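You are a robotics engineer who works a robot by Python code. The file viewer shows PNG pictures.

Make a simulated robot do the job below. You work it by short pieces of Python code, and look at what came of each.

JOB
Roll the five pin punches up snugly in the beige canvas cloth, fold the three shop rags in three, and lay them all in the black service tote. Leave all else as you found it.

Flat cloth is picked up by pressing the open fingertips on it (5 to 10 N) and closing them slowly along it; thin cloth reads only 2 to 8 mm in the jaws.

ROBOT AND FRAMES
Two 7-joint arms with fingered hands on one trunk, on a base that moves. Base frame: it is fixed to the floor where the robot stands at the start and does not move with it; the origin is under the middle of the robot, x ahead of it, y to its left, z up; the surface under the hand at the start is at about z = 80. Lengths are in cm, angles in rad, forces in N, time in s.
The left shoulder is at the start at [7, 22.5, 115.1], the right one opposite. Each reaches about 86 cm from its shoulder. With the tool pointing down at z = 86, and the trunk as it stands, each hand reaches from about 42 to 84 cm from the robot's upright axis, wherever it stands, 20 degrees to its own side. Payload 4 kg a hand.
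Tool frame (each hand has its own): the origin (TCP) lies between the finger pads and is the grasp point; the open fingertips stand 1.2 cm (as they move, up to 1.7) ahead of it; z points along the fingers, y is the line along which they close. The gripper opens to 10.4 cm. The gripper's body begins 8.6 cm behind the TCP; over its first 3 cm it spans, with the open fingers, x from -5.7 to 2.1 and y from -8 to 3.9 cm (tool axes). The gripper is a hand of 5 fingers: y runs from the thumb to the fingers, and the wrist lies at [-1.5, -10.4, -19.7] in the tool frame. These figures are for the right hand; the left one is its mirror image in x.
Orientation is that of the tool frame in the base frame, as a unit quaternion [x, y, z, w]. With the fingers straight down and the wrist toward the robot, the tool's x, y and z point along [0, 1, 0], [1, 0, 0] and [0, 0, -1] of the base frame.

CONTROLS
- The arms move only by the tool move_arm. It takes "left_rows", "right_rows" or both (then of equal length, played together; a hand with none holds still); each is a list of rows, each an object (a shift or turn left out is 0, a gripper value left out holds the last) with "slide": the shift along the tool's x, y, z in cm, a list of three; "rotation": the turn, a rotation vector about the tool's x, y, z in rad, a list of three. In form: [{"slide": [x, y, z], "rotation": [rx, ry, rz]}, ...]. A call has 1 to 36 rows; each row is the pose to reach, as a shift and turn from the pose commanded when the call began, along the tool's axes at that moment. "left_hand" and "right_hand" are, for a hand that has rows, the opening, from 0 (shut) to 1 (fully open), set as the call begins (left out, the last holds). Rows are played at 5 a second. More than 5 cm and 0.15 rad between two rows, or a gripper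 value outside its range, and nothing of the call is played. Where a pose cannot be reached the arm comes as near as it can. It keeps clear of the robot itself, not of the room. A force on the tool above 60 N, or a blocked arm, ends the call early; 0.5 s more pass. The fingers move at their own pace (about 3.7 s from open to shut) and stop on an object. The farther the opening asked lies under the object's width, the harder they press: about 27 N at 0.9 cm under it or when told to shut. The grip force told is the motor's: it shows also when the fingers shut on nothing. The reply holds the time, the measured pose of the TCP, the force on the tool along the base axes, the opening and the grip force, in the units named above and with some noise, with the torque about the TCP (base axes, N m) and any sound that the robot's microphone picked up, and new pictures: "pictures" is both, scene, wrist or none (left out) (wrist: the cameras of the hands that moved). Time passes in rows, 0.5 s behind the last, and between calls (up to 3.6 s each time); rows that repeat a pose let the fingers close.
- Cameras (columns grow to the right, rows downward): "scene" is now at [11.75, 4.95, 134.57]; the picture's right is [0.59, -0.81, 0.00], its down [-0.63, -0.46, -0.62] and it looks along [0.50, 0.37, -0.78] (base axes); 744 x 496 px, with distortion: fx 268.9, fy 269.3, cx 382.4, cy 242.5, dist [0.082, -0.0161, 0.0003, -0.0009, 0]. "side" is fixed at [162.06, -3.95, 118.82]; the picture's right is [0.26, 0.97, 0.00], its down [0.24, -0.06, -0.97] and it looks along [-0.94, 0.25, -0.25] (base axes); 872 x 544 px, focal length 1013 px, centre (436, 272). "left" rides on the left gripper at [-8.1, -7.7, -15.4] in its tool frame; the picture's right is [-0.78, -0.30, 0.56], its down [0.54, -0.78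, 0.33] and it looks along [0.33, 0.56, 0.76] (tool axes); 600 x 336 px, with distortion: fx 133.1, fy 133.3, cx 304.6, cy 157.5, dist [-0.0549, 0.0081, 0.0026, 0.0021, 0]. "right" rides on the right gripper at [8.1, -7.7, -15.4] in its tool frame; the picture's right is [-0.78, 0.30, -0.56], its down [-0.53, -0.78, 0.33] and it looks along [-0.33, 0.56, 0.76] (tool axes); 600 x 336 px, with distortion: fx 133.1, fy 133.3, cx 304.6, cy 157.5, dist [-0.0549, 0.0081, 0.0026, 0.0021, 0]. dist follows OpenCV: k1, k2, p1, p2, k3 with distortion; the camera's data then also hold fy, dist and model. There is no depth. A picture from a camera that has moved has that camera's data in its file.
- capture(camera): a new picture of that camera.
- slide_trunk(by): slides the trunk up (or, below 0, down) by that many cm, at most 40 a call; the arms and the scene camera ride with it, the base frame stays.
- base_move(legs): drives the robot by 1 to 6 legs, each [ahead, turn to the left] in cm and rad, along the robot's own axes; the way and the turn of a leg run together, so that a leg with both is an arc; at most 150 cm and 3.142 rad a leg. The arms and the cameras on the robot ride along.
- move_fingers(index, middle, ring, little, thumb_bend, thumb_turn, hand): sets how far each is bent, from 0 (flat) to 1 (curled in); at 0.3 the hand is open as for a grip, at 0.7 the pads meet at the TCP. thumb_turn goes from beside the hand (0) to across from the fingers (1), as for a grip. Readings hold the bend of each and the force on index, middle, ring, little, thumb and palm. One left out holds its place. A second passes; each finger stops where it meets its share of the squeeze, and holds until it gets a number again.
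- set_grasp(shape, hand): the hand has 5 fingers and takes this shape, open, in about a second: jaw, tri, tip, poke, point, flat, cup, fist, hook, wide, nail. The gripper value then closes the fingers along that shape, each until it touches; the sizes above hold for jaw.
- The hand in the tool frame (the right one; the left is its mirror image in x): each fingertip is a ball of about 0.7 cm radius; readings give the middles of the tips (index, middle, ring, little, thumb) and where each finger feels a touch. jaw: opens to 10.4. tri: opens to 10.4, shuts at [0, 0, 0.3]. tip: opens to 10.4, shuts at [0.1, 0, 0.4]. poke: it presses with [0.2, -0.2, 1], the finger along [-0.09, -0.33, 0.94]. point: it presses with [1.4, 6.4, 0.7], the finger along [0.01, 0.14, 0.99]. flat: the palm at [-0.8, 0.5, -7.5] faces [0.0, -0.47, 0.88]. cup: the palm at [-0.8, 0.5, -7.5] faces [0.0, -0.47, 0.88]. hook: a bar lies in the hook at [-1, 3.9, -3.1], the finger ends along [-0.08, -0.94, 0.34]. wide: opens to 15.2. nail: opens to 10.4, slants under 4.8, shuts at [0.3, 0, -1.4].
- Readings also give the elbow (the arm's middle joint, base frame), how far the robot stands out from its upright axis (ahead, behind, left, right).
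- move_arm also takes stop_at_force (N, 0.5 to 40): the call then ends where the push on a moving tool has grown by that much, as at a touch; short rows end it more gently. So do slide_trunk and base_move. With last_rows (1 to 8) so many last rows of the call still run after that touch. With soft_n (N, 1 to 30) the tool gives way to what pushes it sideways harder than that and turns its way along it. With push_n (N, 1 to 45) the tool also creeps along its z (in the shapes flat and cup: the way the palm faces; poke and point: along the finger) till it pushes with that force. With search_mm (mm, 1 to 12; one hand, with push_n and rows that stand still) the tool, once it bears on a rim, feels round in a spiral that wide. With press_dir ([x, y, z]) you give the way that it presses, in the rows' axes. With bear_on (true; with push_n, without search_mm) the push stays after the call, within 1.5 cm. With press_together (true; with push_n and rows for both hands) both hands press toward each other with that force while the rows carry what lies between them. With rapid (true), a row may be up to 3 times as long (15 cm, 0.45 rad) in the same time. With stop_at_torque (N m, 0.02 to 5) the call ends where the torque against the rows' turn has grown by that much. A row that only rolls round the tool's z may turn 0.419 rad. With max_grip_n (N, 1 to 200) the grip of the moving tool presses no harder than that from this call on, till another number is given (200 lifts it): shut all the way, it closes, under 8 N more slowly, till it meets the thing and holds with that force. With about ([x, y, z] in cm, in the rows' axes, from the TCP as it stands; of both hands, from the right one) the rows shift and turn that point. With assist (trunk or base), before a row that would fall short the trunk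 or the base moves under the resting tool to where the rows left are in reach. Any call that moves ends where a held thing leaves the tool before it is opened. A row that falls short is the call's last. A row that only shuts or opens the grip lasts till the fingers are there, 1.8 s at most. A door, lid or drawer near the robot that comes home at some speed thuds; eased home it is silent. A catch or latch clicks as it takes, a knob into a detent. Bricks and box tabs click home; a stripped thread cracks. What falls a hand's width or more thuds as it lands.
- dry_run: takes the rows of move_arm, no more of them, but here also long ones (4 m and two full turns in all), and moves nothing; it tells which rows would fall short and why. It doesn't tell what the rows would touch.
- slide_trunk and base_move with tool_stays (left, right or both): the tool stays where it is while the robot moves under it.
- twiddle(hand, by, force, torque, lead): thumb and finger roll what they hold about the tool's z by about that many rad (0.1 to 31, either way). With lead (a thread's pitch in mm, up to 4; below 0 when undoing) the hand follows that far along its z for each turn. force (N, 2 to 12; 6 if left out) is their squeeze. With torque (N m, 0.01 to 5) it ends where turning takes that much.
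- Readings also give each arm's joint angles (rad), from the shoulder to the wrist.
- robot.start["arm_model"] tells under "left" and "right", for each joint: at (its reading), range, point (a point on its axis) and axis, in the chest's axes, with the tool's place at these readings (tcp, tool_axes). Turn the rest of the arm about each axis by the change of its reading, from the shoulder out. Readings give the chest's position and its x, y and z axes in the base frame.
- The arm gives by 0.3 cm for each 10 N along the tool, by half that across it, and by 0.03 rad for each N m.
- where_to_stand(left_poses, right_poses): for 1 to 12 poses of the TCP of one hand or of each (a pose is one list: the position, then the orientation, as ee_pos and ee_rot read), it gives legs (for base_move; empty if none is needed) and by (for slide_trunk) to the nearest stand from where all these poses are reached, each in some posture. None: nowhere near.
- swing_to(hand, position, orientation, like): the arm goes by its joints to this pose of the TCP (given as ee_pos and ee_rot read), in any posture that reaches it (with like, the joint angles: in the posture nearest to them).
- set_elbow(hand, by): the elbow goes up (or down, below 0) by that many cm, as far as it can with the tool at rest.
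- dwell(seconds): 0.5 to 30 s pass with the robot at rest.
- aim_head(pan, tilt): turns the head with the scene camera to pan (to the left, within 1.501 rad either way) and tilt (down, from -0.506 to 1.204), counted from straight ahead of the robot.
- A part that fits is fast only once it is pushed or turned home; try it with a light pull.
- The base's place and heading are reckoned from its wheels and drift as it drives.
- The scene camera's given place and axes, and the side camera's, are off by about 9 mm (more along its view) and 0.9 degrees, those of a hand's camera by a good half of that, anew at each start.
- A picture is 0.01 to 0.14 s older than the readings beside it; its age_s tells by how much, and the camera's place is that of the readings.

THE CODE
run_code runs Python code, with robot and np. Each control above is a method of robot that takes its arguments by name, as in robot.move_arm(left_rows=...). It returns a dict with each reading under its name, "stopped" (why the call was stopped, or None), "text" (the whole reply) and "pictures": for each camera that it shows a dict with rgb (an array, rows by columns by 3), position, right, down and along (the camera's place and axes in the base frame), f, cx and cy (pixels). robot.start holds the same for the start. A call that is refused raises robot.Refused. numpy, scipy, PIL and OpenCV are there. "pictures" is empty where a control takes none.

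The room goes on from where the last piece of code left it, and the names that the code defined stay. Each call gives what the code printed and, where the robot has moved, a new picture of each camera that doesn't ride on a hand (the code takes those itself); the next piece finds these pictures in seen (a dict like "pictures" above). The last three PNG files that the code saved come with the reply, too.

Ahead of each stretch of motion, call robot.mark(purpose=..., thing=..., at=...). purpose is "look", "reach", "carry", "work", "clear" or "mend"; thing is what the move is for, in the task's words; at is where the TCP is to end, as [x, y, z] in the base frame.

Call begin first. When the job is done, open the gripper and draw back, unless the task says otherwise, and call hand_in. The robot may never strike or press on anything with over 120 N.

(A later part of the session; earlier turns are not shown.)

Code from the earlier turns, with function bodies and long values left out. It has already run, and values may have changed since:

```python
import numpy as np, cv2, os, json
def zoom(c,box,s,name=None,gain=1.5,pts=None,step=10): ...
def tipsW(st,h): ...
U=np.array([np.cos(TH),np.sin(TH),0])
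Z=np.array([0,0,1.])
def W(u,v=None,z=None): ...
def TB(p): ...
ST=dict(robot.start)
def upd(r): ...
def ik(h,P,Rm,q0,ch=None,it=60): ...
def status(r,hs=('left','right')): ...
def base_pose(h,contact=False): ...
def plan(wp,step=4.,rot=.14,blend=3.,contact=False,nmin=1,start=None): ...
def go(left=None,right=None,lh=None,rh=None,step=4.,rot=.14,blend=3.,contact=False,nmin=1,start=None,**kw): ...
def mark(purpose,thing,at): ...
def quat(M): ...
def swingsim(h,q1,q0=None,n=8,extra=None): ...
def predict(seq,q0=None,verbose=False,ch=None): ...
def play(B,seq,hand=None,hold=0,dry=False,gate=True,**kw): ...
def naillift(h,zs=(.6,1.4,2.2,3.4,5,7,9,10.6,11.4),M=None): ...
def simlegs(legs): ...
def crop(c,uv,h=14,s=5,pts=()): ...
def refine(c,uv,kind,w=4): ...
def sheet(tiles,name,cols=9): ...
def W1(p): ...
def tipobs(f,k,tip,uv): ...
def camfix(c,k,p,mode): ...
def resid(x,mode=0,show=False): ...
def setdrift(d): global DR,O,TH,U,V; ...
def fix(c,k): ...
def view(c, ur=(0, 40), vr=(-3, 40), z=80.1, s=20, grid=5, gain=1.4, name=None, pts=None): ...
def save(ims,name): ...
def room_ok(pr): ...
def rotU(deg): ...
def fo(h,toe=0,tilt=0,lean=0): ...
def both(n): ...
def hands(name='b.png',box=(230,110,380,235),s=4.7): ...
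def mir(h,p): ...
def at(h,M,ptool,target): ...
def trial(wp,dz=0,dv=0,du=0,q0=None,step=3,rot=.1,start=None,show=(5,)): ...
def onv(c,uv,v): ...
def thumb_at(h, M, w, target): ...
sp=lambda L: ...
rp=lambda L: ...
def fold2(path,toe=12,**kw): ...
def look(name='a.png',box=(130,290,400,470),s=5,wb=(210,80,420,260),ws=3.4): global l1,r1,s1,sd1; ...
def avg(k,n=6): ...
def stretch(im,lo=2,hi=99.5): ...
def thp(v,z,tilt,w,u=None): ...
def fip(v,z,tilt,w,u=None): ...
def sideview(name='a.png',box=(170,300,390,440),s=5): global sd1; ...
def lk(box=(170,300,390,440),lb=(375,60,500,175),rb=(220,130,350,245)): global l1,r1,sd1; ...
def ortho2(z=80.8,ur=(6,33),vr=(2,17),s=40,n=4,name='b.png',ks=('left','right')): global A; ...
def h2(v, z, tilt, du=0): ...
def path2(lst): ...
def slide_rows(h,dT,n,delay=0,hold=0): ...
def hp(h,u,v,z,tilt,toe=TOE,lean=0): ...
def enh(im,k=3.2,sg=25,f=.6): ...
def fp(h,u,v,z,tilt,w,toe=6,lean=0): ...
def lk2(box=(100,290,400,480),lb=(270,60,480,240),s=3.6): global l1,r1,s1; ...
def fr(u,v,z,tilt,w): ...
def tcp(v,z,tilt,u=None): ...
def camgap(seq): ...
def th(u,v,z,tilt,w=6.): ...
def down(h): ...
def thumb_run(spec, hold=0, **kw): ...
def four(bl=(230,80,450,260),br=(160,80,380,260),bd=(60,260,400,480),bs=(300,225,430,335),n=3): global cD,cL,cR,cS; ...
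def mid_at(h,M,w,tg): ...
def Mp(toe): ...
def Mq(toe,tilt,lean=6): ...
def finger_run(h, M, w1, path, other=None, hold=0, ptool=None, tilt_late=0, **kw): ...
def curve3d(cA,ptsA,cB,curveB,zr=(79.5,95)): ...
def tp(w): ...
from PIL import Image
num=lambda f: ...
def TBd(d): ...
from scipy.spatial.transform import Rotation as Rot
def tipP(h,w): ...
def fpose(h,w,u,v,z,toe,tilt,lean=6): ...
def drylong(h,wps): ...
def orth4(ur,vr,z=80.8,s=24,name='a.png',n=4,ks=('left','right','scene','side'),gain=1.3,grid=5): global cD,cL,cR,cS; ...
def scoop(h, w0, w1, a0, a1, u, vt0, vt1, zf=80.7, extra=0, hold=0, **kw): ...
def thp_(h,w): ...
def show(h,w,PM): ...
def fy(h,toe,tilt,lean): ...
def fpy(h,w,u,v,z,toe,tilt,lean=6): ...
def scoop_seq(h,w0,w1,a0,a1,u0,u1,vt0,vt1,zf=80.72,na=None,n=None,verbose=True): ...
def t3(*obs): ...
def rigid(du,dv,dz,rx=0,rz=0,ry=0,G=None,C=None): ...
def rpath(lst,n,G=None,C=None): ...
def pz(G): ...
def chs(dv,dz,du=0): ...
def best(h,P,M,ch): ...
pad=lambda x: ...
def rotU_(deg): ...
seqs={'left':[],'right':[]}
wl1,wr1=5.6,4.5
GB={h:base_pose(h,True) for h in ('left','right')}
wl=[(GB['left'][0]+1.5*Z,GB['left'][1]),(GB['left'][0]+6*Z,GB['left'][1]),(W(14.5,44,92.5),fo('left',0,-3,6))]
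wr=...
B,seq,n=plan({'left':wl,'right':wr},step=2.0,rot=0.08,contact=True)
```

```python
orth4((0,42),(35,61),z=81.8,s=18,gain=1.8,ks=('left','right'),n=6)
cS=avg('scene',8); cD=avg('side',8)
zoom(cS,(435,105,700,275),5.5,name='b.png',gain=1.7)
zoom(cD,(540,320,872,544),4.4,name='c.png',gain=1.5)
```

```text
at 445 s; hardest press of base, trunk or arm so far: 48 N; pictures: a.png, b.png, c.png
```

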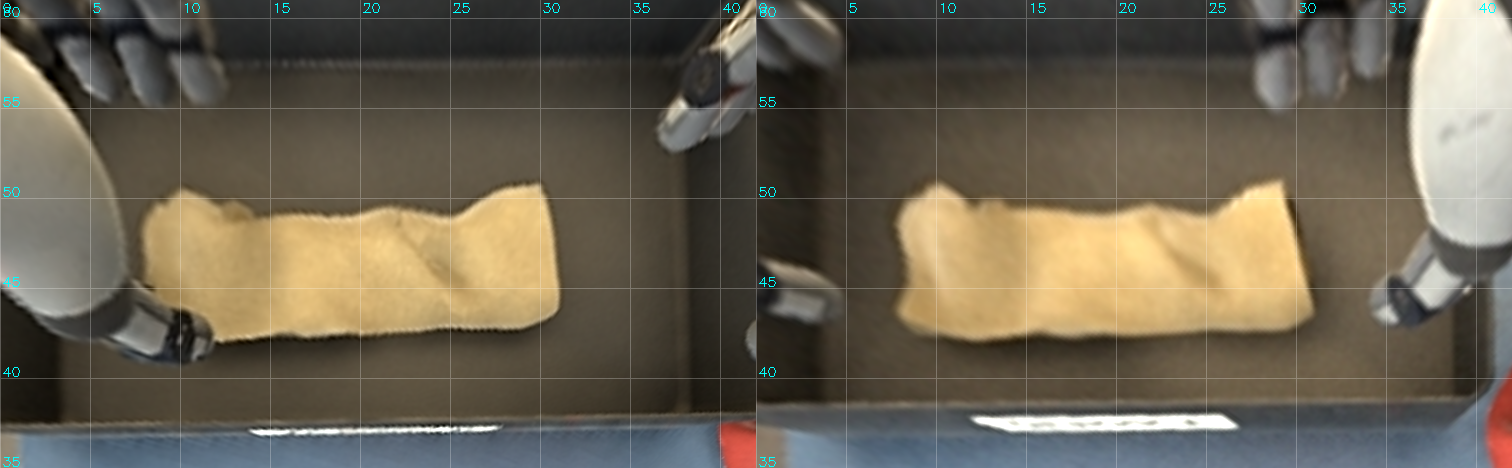

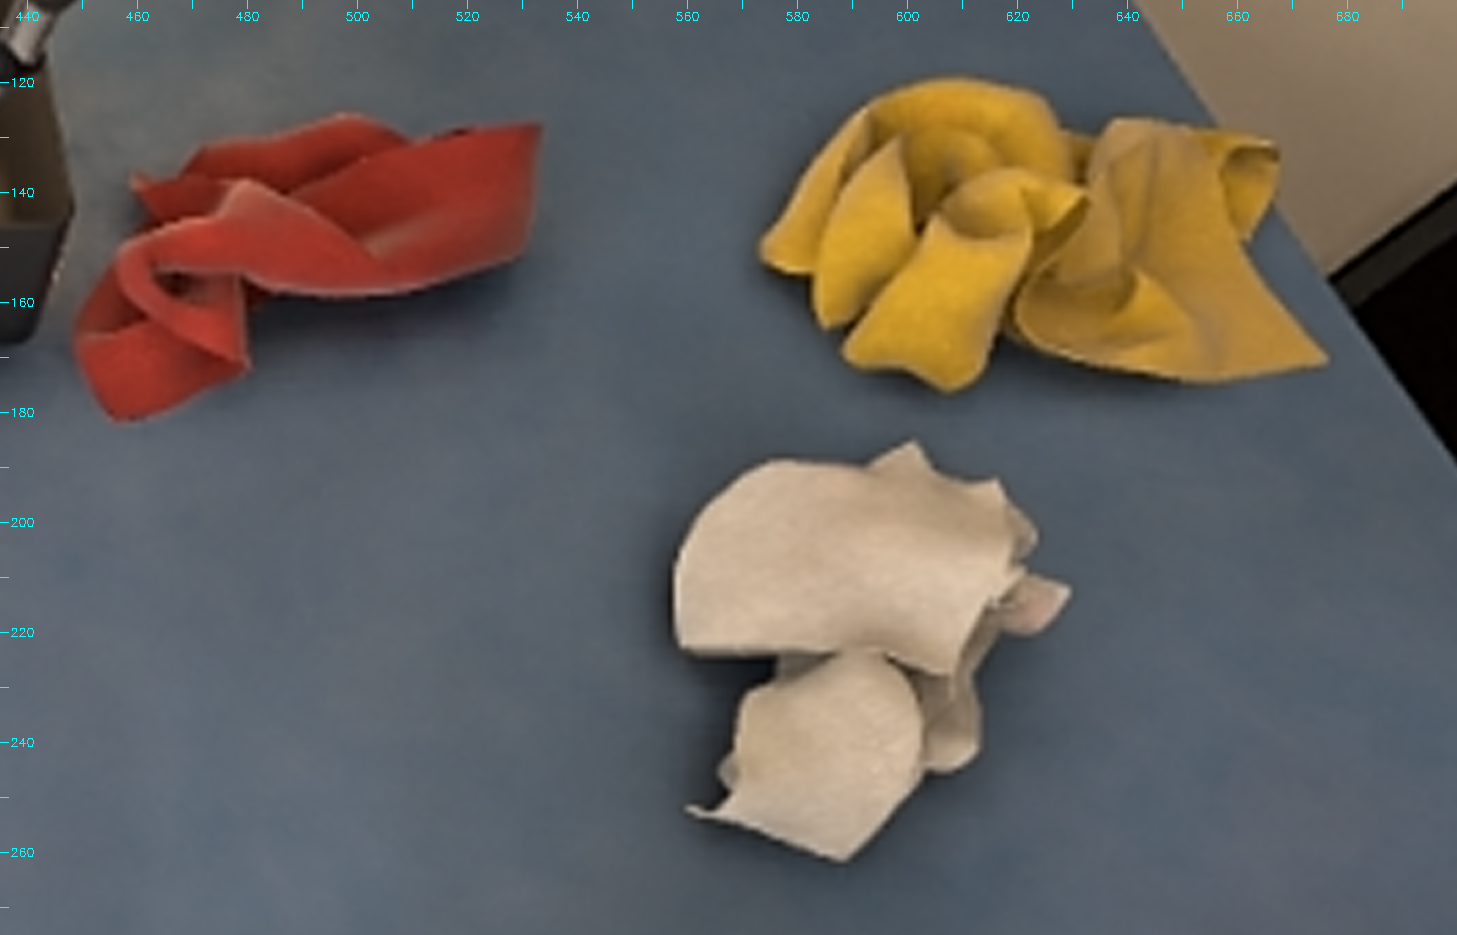

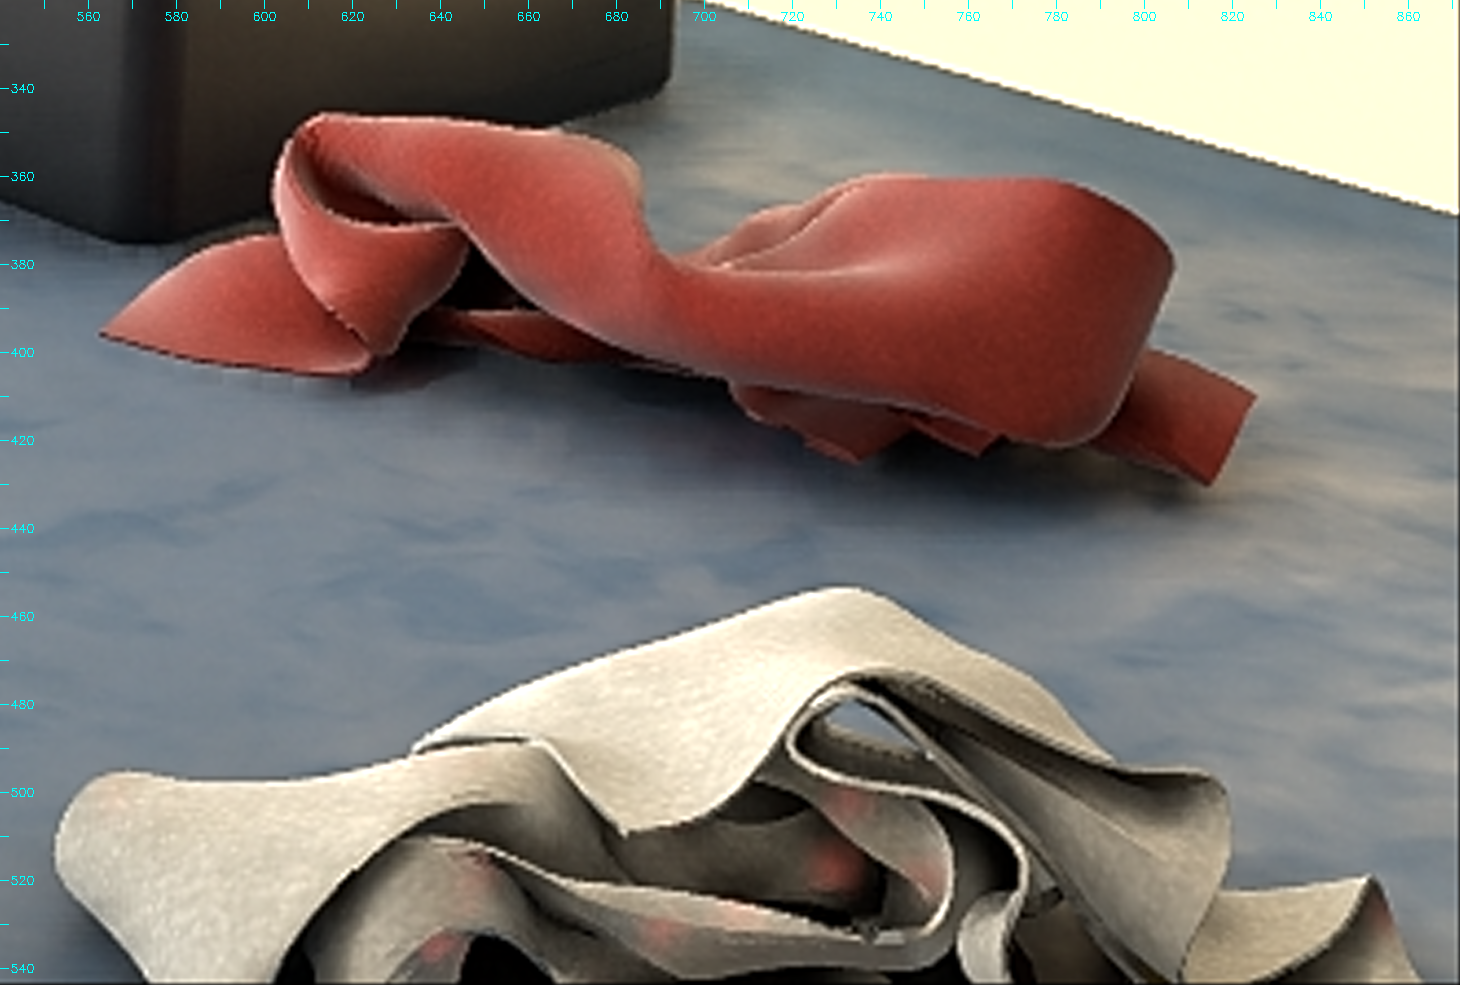

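```python
cR=avg('right',8); cL=avg('left',8)
a=np.array(zoom(cR,(260,200,460,336),7,gain=1.6)); Image.fromarray(a).save('a.png')
b=np.array(zoom(cL,(420,20,600,200),5,gain=1.6)); Image.fromarray(b).save('b.png')
zoom(cS,(440,115,545,190),13,name='c.png',gain=1.9)
print(t3((cS,(457,182)),(cD,(563,396))), t3((cS,(480,172)),(cD,(622,404))), t3((cS,(533,128)),(cD,(800,370))), t3((cS,(459,137)),(cR,(333,231))))
```

```text
[42.6 32.7 80.3] [48.5 35.2 80.8] [61.8 44.7 86. ] [45.  47.5 81.1]
at 445 s; hardest press of base, trunk or arm so far: 48 N; pictures: a.png, b.png, c.png
```

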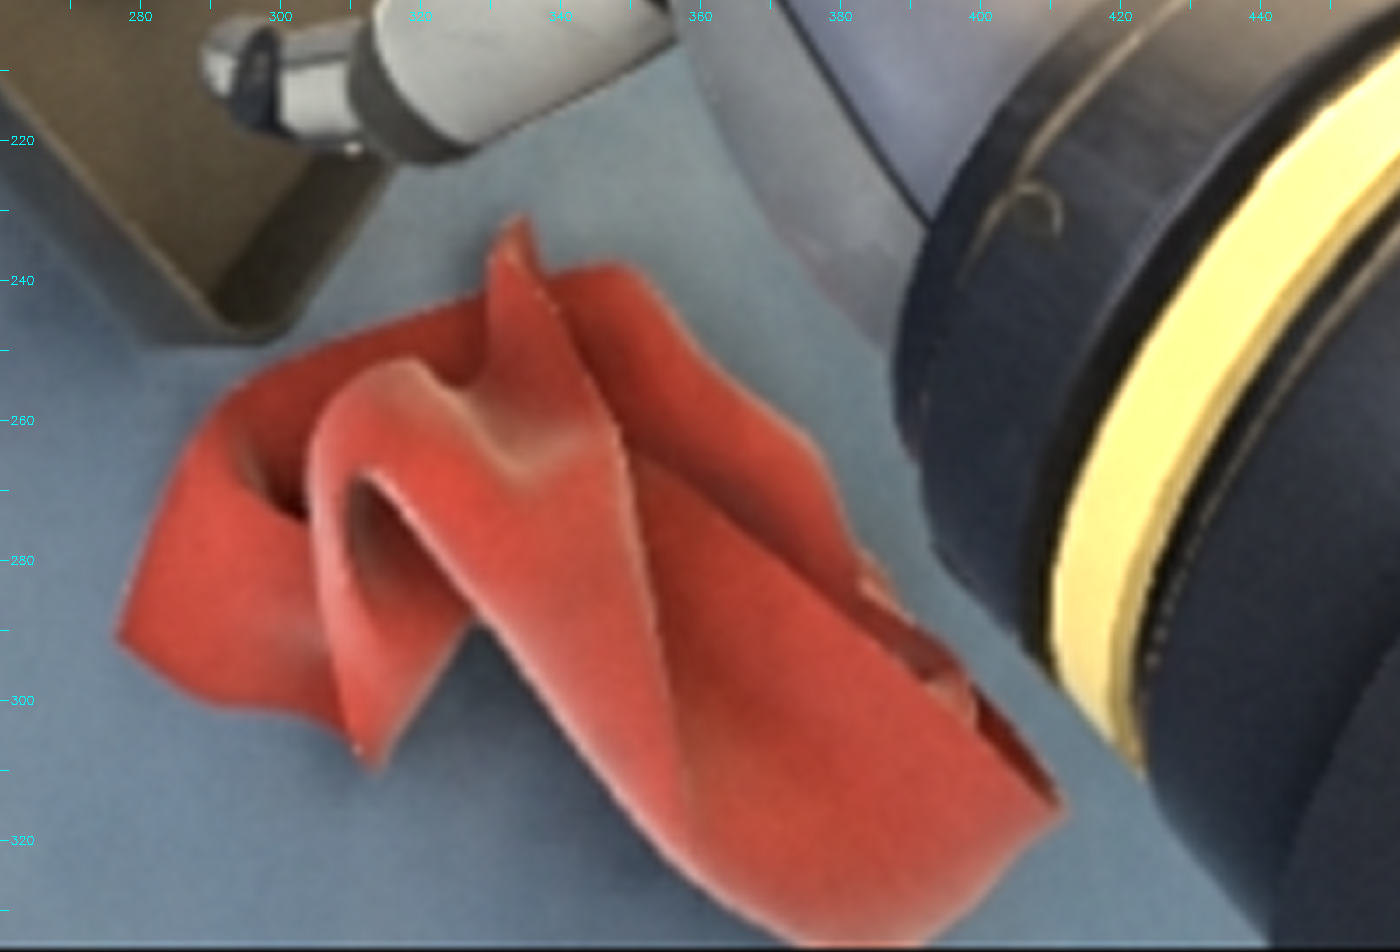

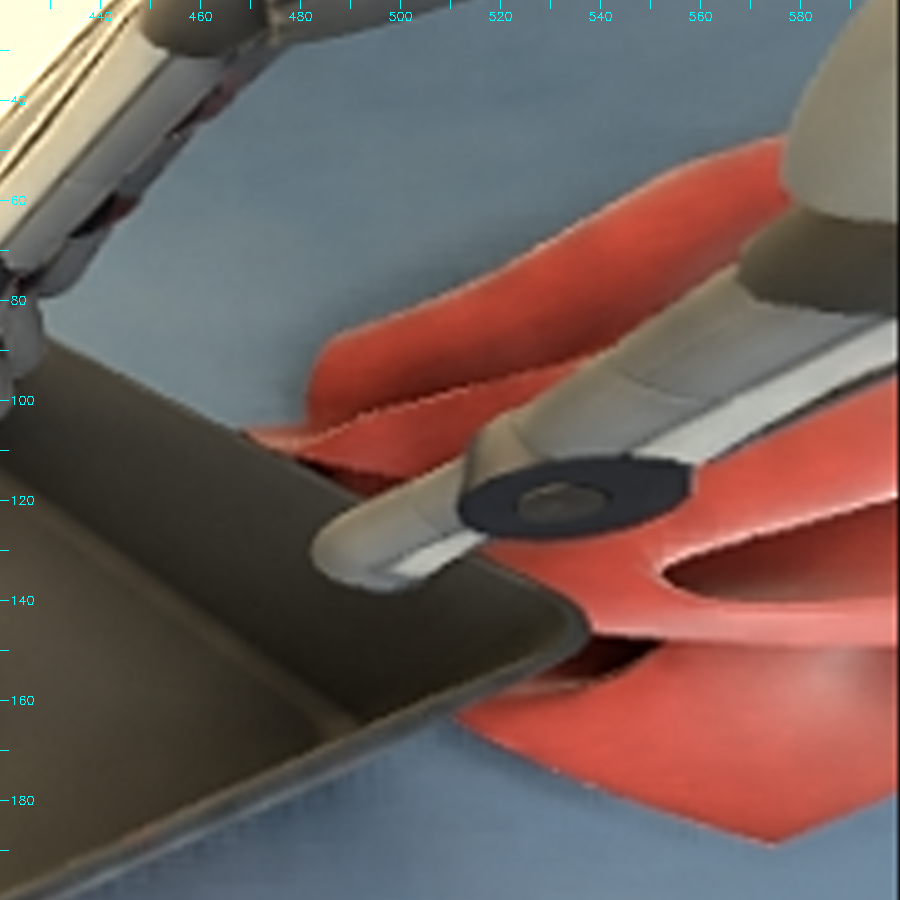

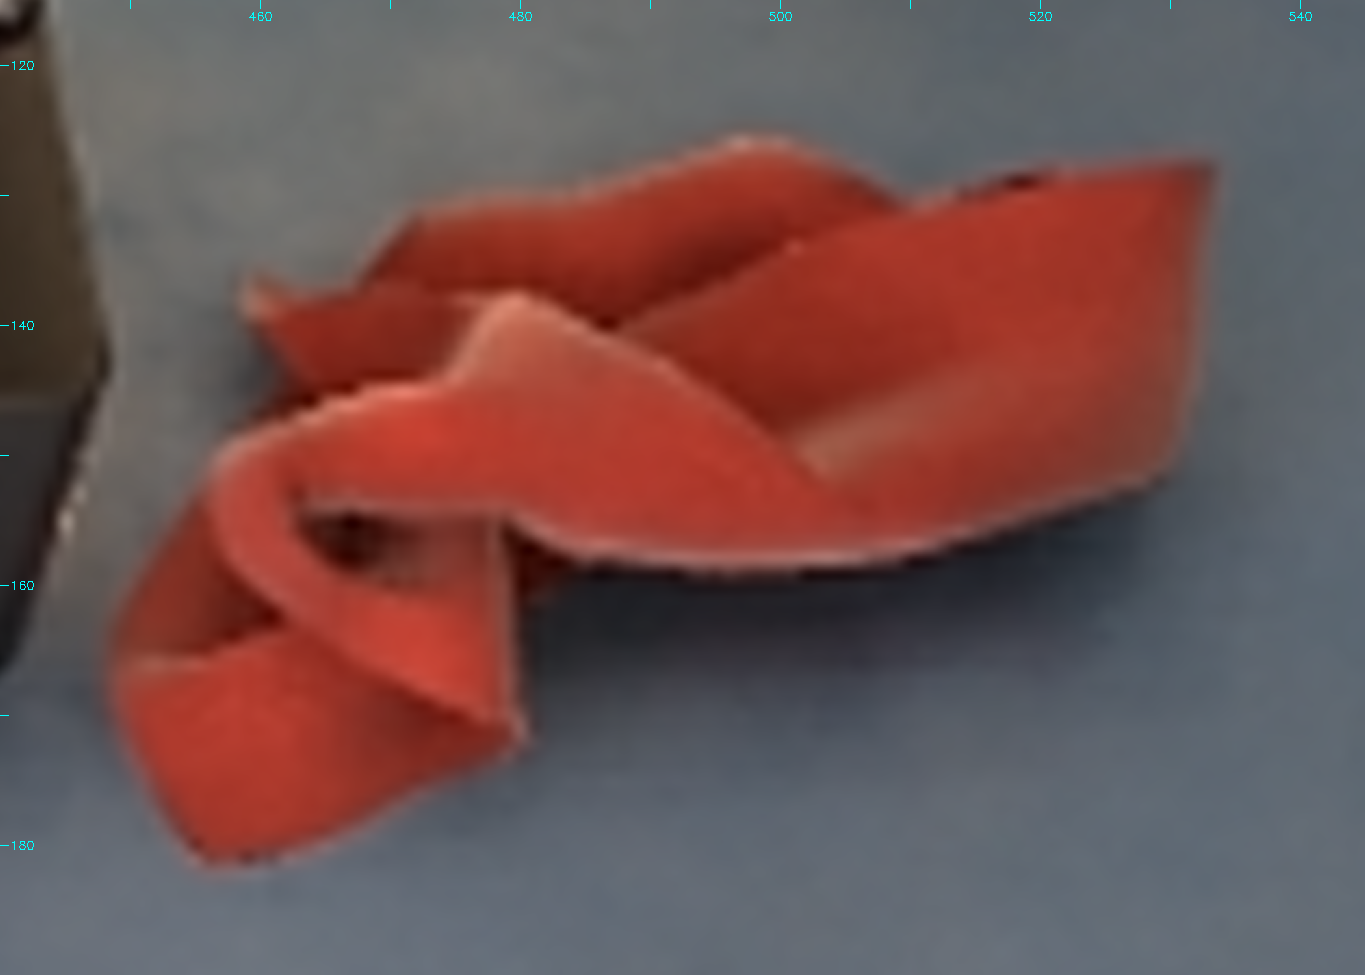

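```python
Mc=fy('right',-25,-3,5)
wr=[(W(38,39,94),fy('right',5,-6,10)),(W(42.6,34.0,89),Mc),(W(42.6,34.2,81.3),Mc)]
for M_,P_ in ((fy('right',10,-25,20),(38,28,102)),(fy('right',30,-45,30),(32,24,116))):
    wr.append((W(*P_),M_))
B,seq,n=plan({'right':wr},step=4,rot=0.14)
print(n); play(B,seq,None,0,dry=True)
pr=predict(seq); print(np.round(pr['right']['E'][::2]).tolist()); print(np.round(pr['right']['Q'][::3],2))
for toe,tilt,lean in ((0,-20,65),(-30,-20,65),(20,-30,50)):
    M_=fy('left',toe,tilt,lean); print(toe,tilt,lean,TBd(M_[:,2]).round(2),TBd(M_[:,1]).round(2))
    B,seq,n=plan({'left':[(W(10,28,97),fy('left',toe/2,-15,35)),(W(14,22,95),M_),(W(22,24,92),M_)]},step=4,rot=0.14); play(B,seq,None,0,dry=True)
```

```text
19
 pred right n 19 err 12.3 margin 0.02 q [ 2.21  1.23 -2.11  2.2   0.16  0.06  1.97] elbow end [ 74.  -8. 122.] min [ 57.  -8. 122.] max [ 74.  10. 129.]
 dry: right falls short in model | right hand would fall short: row 2, 3, 4, 5, 6, 7, 8, 9, 10, 11, 12, 13, 14, 15 (row 2: joint 3, 7 at its end (1 is at the shoulder); short by 2.5 cm and 0.157 rad; another posture of the arm reaches the last pose; with assist the robot looks for a place from which the rows are in reach)
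[[57.0, 10.0, 127.0], [61.0, 7.0, 126.0], [64.0, 6.0, 122.0], [59.0, 8.0, 127.0], [60.0, 8.0, 125.0], [66.0, 3.0, 127.0], [70.0, -3.0, 127.0], [72.0, -7.0, 125.0], [73.0, -8.0, 123.0], [74.0, -8.0, 122.0]]
[[ 2.03  0.45 -2.55  1.43 -0.4   0.17  2.87]
 [ 1.98  0.66 -2.55  1.53 -0.35  0.02  2.87]
 [ 2.06  0.52 -2.53  1.87  0.91 -0.87  2.11]
 [ 2.05  0.67 -2.54  2.03  0.51 -0.81  2.23]
 [ 2.28  0.97 -2.54  2.23  0.3  -0.56  2.05]
 [ 2.4   1.16 -2.45  2.26  0.22 -0.19  1.96]
 [ 2.21  1.23 -2.11  2.2   0.16  0.06  1.97]]
0 -20 65 [ 0.91  0.14 -0.4 ] [0.   0.94 0.34]
 pred left n 12 err 0.0 margin 0.23 q [ 0.02  0.24 -0.33  2.11  0.82 -0.66  0.53] elbow end [ -9. -14.  83.] min [-17. -15.  83.] max [-8.  9. 95.]
 dry: None | every row is in reach
-30 -20 65 [ 0.71  0.58 -0.4 ] [-0.47  0.81  0.34]
 pred left n 12 err 0.0 margin 0.07 q [-0.19 -0.01 -0.5   2.22 -0.42 -0.62  1.3 ] elbow end [ -1. -21.  82.] min [-14. -21.  82.] max [-1.  9. 95.]
 dry: None | every row is in reach
20 -30 50 [ 0.83  0.04 -0.56] [0.3  0.81 0.5 ]
 pred left n 11 err 0.0 margin 0.33 q [ 0.15  0.31 -0.33  2.03  1.12 -0.79  0.09] elbow end [-11. -10.  84.] min [-18. -11.  84.] max [-8.  9. 95.]
 dry: None | every row is in reach
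at 445 s; hardest press of base, trunk or arm so far: 48 N; pictures: scene, side
```

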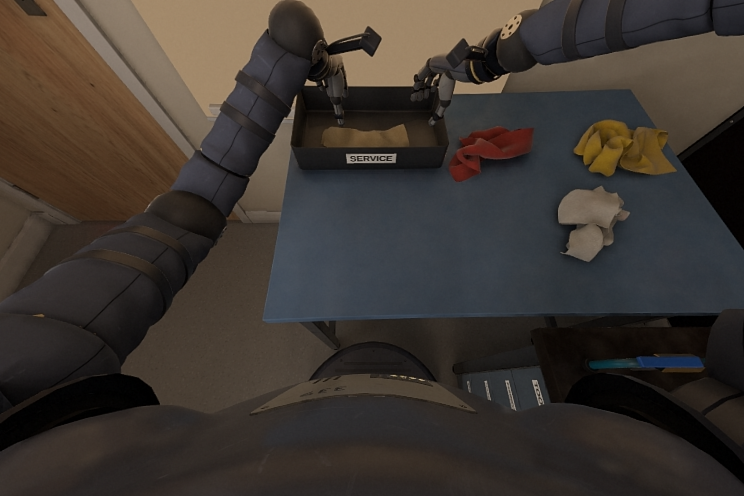

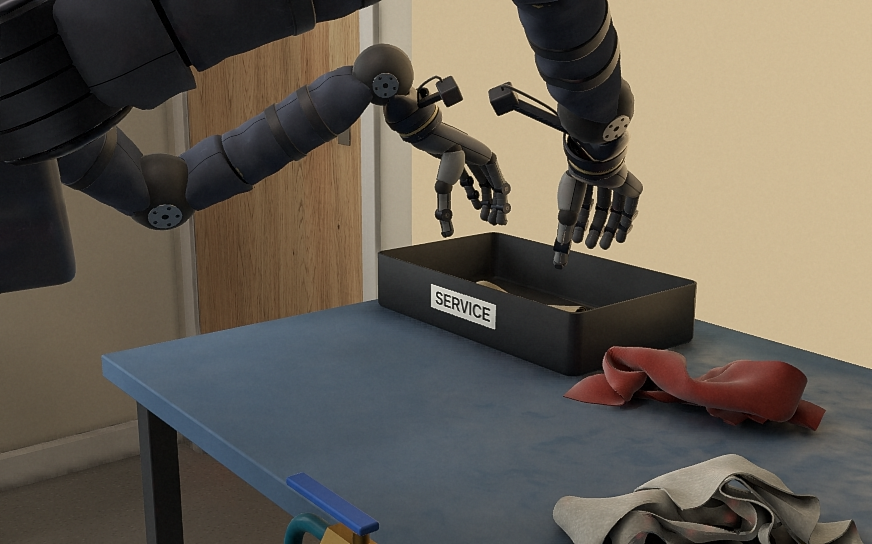

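```python
mark('reach','red shop rag',W(42.6,33.5,93))
r=robot.slide_trunk(by=13); upd(r); status(r)
Pt=W(42.6,33.3,93)
o=ik('right',Pt,Mc,np.array([0.9,0.5,-0.9,1.3,0.3,-1.0,0.9]),it=200); print(o[0].round(2),o[1],[TB(p).round(0) for p in o[3]])
print(swingsim('right',o[0]))
```

```text
left T [ 14.5   44.06 105.36] w 6.96 gf 0.1 F [0.4, -1.7, 0.4] ff [0.0, 0.1, 0.0, 0.0, 0.1, 0.1] el [ -7.  11. 110.] q [ 0.95  0.2  -0.65  1.44  0.35 -1.48  0.68]
right T [ 32.98  43.04 105.84] w 6.0 gf 0.1 F [0.3, -0.7, 0.3] ff [0.0, 0.0, 0.1, 0.0, 0.0, 0.1] el [ 56.  10. 140.] q [ 2.02  0.4  -2.56  1.38 -0.13  0.2   2.6 ]
  | hardest press of base, trunk or arm so far: 48 N / stops so far: 1
[ 0.65  0.63 -0.85  1.82  0.27 -1.46  1.24] 1.8188498120510273e-05 [array([ 36., -18., 128.]), array([ 43., -18., 128.]), array([ 49., -13., 122.]), array([ 62.,  -1., 107.]), array([ 56.,   7., 108.]), array([ 41.,  22., 112.]), array([ 42.,  25., 108.])]
  tcp [ 33.   43.  105.9] el [ 56.  10. 140.] z [-0.28  0.02 -0.96] 
  tcp [ 26.2  42.6 104. ] el [ 56.  12. 135.] z [-0.4   0.11 -0.91] 
  tcp [ 21.9  42.4 103.4] el [ 57.  12. 130.] z [-0.48  0.21 -0.85] 
  tcp [ 20.4  42.5 103.3] el [ 58.  12. 125.] z [-0.51  0.31 -0.8 ] 
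  tcp [ 21.6  42.7 102.7] el [ 58.  11. 121.] z [-0.47  0.39 -0.79] 
  tcp [ 25.   42.4 101.3] el [ 59.   9. 117.] z [-0.38  0.42 -0.82] 
  tcp [30.1 41.  99. ] el [ 60.   6. 113.] z [-0.27  0.38 -0.89] 
  tcp [36.1 38.  96. ] el [ 61.   3. 110.] z [-0.15  0.27 -0.95] 
  tcp [42.6 33.3 93. ] el [ 62.  -1. 107.] z [-0.06  0.08 -0.99] 
None
at 448 s; hardest press of base, trunk or arm so far: 48 N; pictures: scene, side
```

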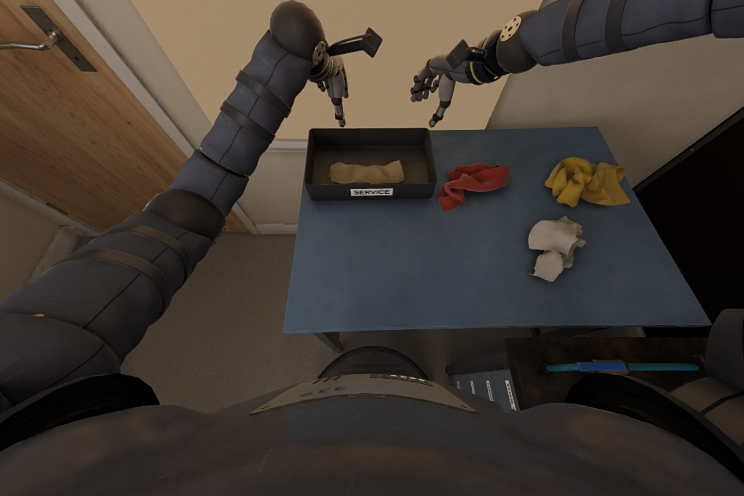

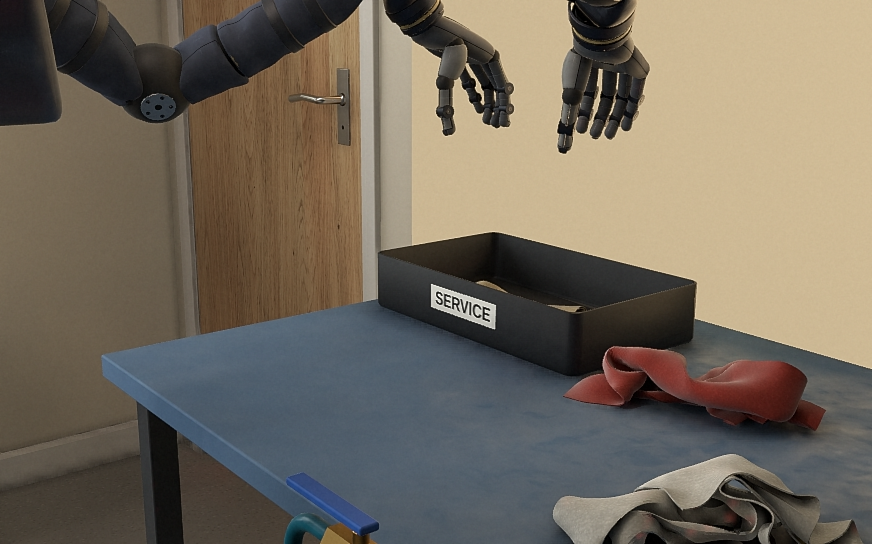

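```python
r=robot.set_elbow(hand='right',by=-24); upd(r); status(r,('right',))
wr=[(W(39,37,98),fy('right',0,-5,9)),(W(42.6,33.3,90),Mc)]
wl=[(W(9,33,101),fy('left',0,-15,25)),(W(8,22,97),fy('left',0,-20,45))]
B,seq,n=plan({'right':wr,'left':wl},step=3.5,rot=0.13)
print(n,camgap(seq).min()); 
r=play(B,seq,{'right':5.5/10.4},0)
cR=avg('right',6); cS=avg('scene',6); cD=avg('side',6); cL=avg('left',4)
zoom(cR,(220,90,430,270),6.5,name='a.png',gain=1.5)
zoom(cD,(540,230,872,450),4.4,name='b.png',gain=1.5)
```

```text
right T [ 32.98  43.01 105.94] w 6.0 gf 0.0 F [-1.6, -0.5, -0.9] ff [0.1, 0.0, 0.0, 0.0, 0.0, 0.0] el [ 57.  10. 138.] q [ 1.96  0.47 -2.43  1.38 -0.6   0.24  2.97]
  | right hand out of reach, approached as far as the arm can: row 1 / hardest press of base, trunk or arm so far: 48 N / stops so far: 1
9 14.318948424517204
 pred right n 9 err 11.7 margin 0.03 q [ 1.73  0.53 -2.44  1.76  0.64 -0.93  2.24] elbow end [ 59.  11. 131.] min [ 58.   7. 128.] max [ 64.  11. 137.]
 pred left n 9 err 0.0 margin 0.35 q [-0.18  0.73 -0.27  2.17  0.7  -0.46  0.7 ] elbow end [-24. -18. 103.] min [-24. -18. 101.] max [ -8.   9. 108.]
Traceback (most recent call last):
  File "code217", line 6, in <module>
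    r=play(B,seq,{'right':5.5/10.4},0)
  File "code31", line 24, in play
    predict(seq,verbose=True); raise RuntimeError('not played: %s | %s'%(why,t[:500]))
                               ^^^^^^^^^^^^^^^^^^^^^^^^^^^^^^^^^^^^^^^^^^^^^^^^^^^^^^^
RuntimeError: not played: right falls short in model | right hand would fall short: row 2, 3, 4, 5, 6, 7, 8, 9 (row 2: joint 3, 7 at its end (1 is at the shoulder); short by 2.9 cm and 0.122 rad; another posture of the arm reaches the last pose; with assist the robot looks for a place from which the rows are in reach)
at 449 s; hardest press of base, trunk or arm so far: 48 N; pictures: scene, side
```

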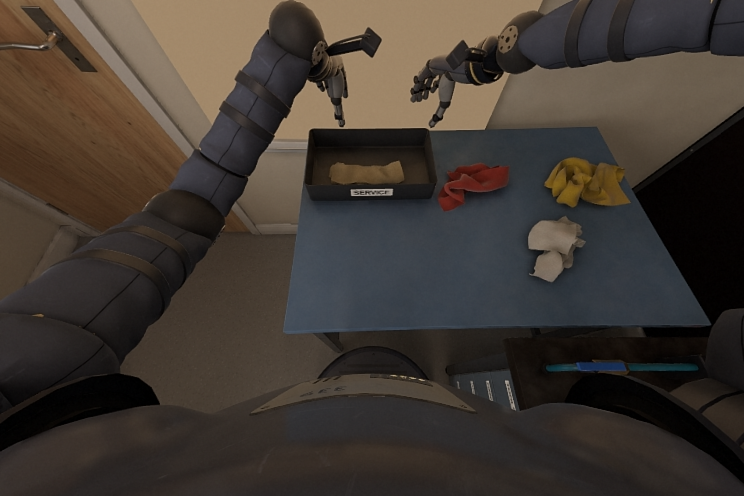

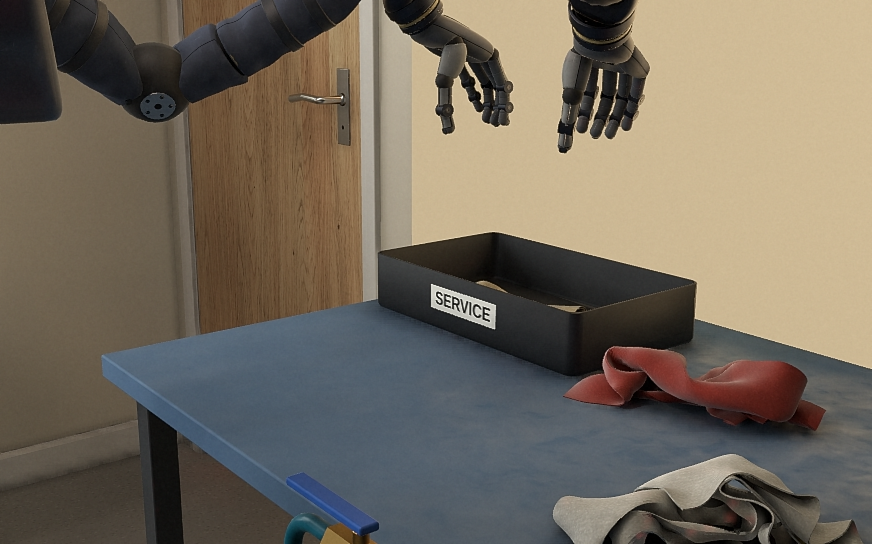

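```python
mark('clear','canvas roll with the punches',W(6,22,98))
wl=[(W(8,34,102),fy('left',0,-15,22)),(W(6,22,98),fy('left',0,-20,40))]
r=go(left=wl,step=4,rot=0.14)
mark('reach','red shop rag',W(42.6,33.3,92))
Pt=W(42.6,33.3,92)
o=ik('right',Pt,Mc,np.array([0.9,0.6,-1.1,1.3,0.3,-1.0,0.9]),it=200); print(o[0].round(2),o[1])
swingsim('right',o[0])
```

```text
left T [ 6.14 21.95 98.1 ] w 6.96 gf 0.1 F [-0.8, -0.5, 1.9] ff [0.1, 0.0, 0.0, 0.1, 0.0, 0.1] el [-24. -19. 103.] q [-0.2   0.72 -0.2   2.24  0.62 -0.57  0.74]
  | left joints allow a turn about the tool's z of: [0.349, -1.396] / hardest press of base, trunk or arm so far: 48 N / stops so far: 1
[ 0.72  0.68 -0.98  1.8   0.31 -1.41  1.34] 1.0849183278659882e-05
  tcp [ 33.   42.9 105.9] el [ 57.  10. 138.] z [-0.28  0.02 -0.96] 
  tcp [ 26.5  42.9 105.6] el [ 58.  11. 134.] z [-0.45  0.12 -0.88] 
  tcp [ 22.9  43.3 106.1] el [ 59.  11. 129.] z [-0.56  0.25 -0.79] 
  tcp [ 22.4  44.1 106.4] el [ 59.  11. 125.] z [-0.58  0.38 -0.72] 
  tcp [ 24.3  44.7 105.5] el [ 60.  10. 121.] z [-0.52  0.48 -0.71] 
  tcp [ 28.1  44.4 103.2] el [ 61.   8. 118.] z [-0.41  0.52 -0.75] 
  tcp [32.8 42.6 99.7] el [ 61.   6. 114.] z [-0.27  0.46 -0.84] 
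  tcp [37.8 38.9 95.7] el [ 62.   3. 111.] z [-0.15  0.31 -0.94] 
  tcp [42.6 33.3 92. ] el [ 63.   0. 109.] z [-0.06  0.08 -0.99]
at 451 s; hardest press of base, trunk or arm so far: 48 N; pictures: scene, side
```

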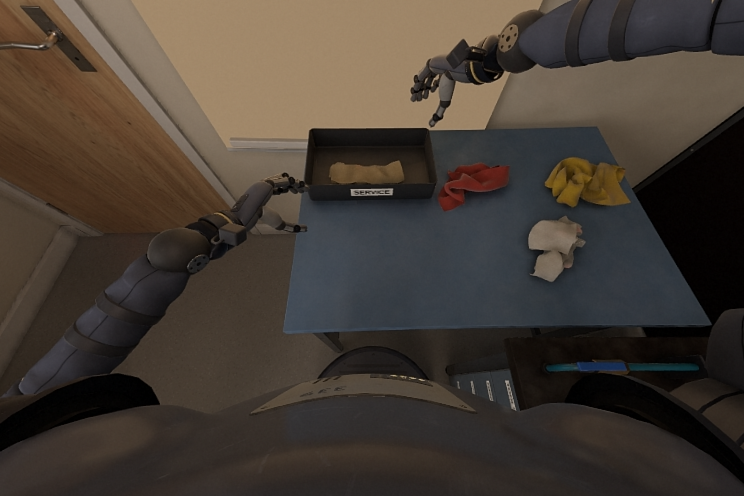

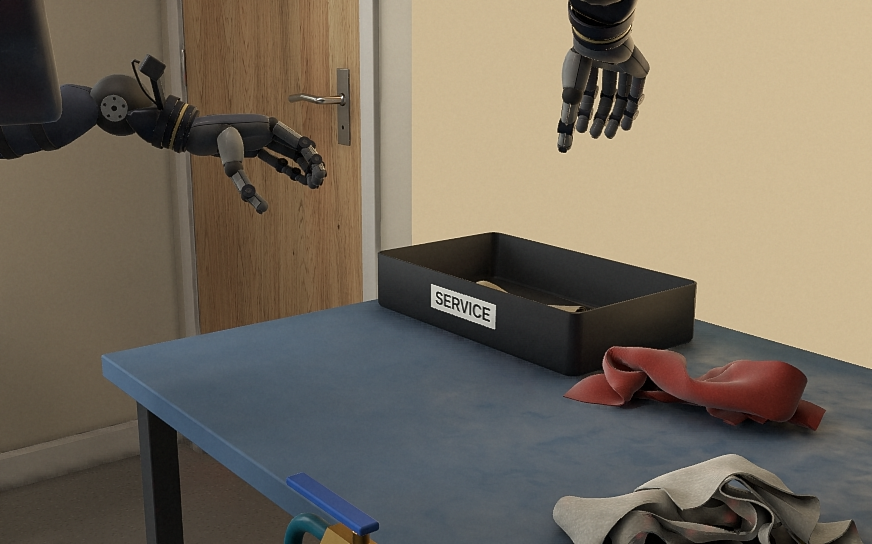

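```python
r=robot.swing_to(hand='right',position=Pt.tolist(),orientation=list(quat(Mc)),like=o[0].tolist()); upd(r); status(r,('right',))
cR=avg('right',6); cS=avg('scene',6); cD=avg('side',6); cL=avg('left',4)
zoom(cR,(220,110,430,290),6.5,name='a.png',gain=1.5)
zoom(cD,(540,230,872,450),4.4,name='b.png',gain=1.5)
```

```text
right T [42.65 33.27 91.98] w 6.0 gf 0.0 F [-0.6, -0.2, 1.1] ff [0.1, 0.0, 0.0, 0.0, 0.0, 0.0] el [ 63.  -0. 108.] q [ 0.69  0.67 -0.94  1.8   0.28 -1.42  1.31]
  | hardest press of base, trunk or arm so far: 48 N / stops so far: 1
at 454 s; hardest press of base, trunk or arm so far: 48 N; pictures: scene, side, a.png, b.png
```

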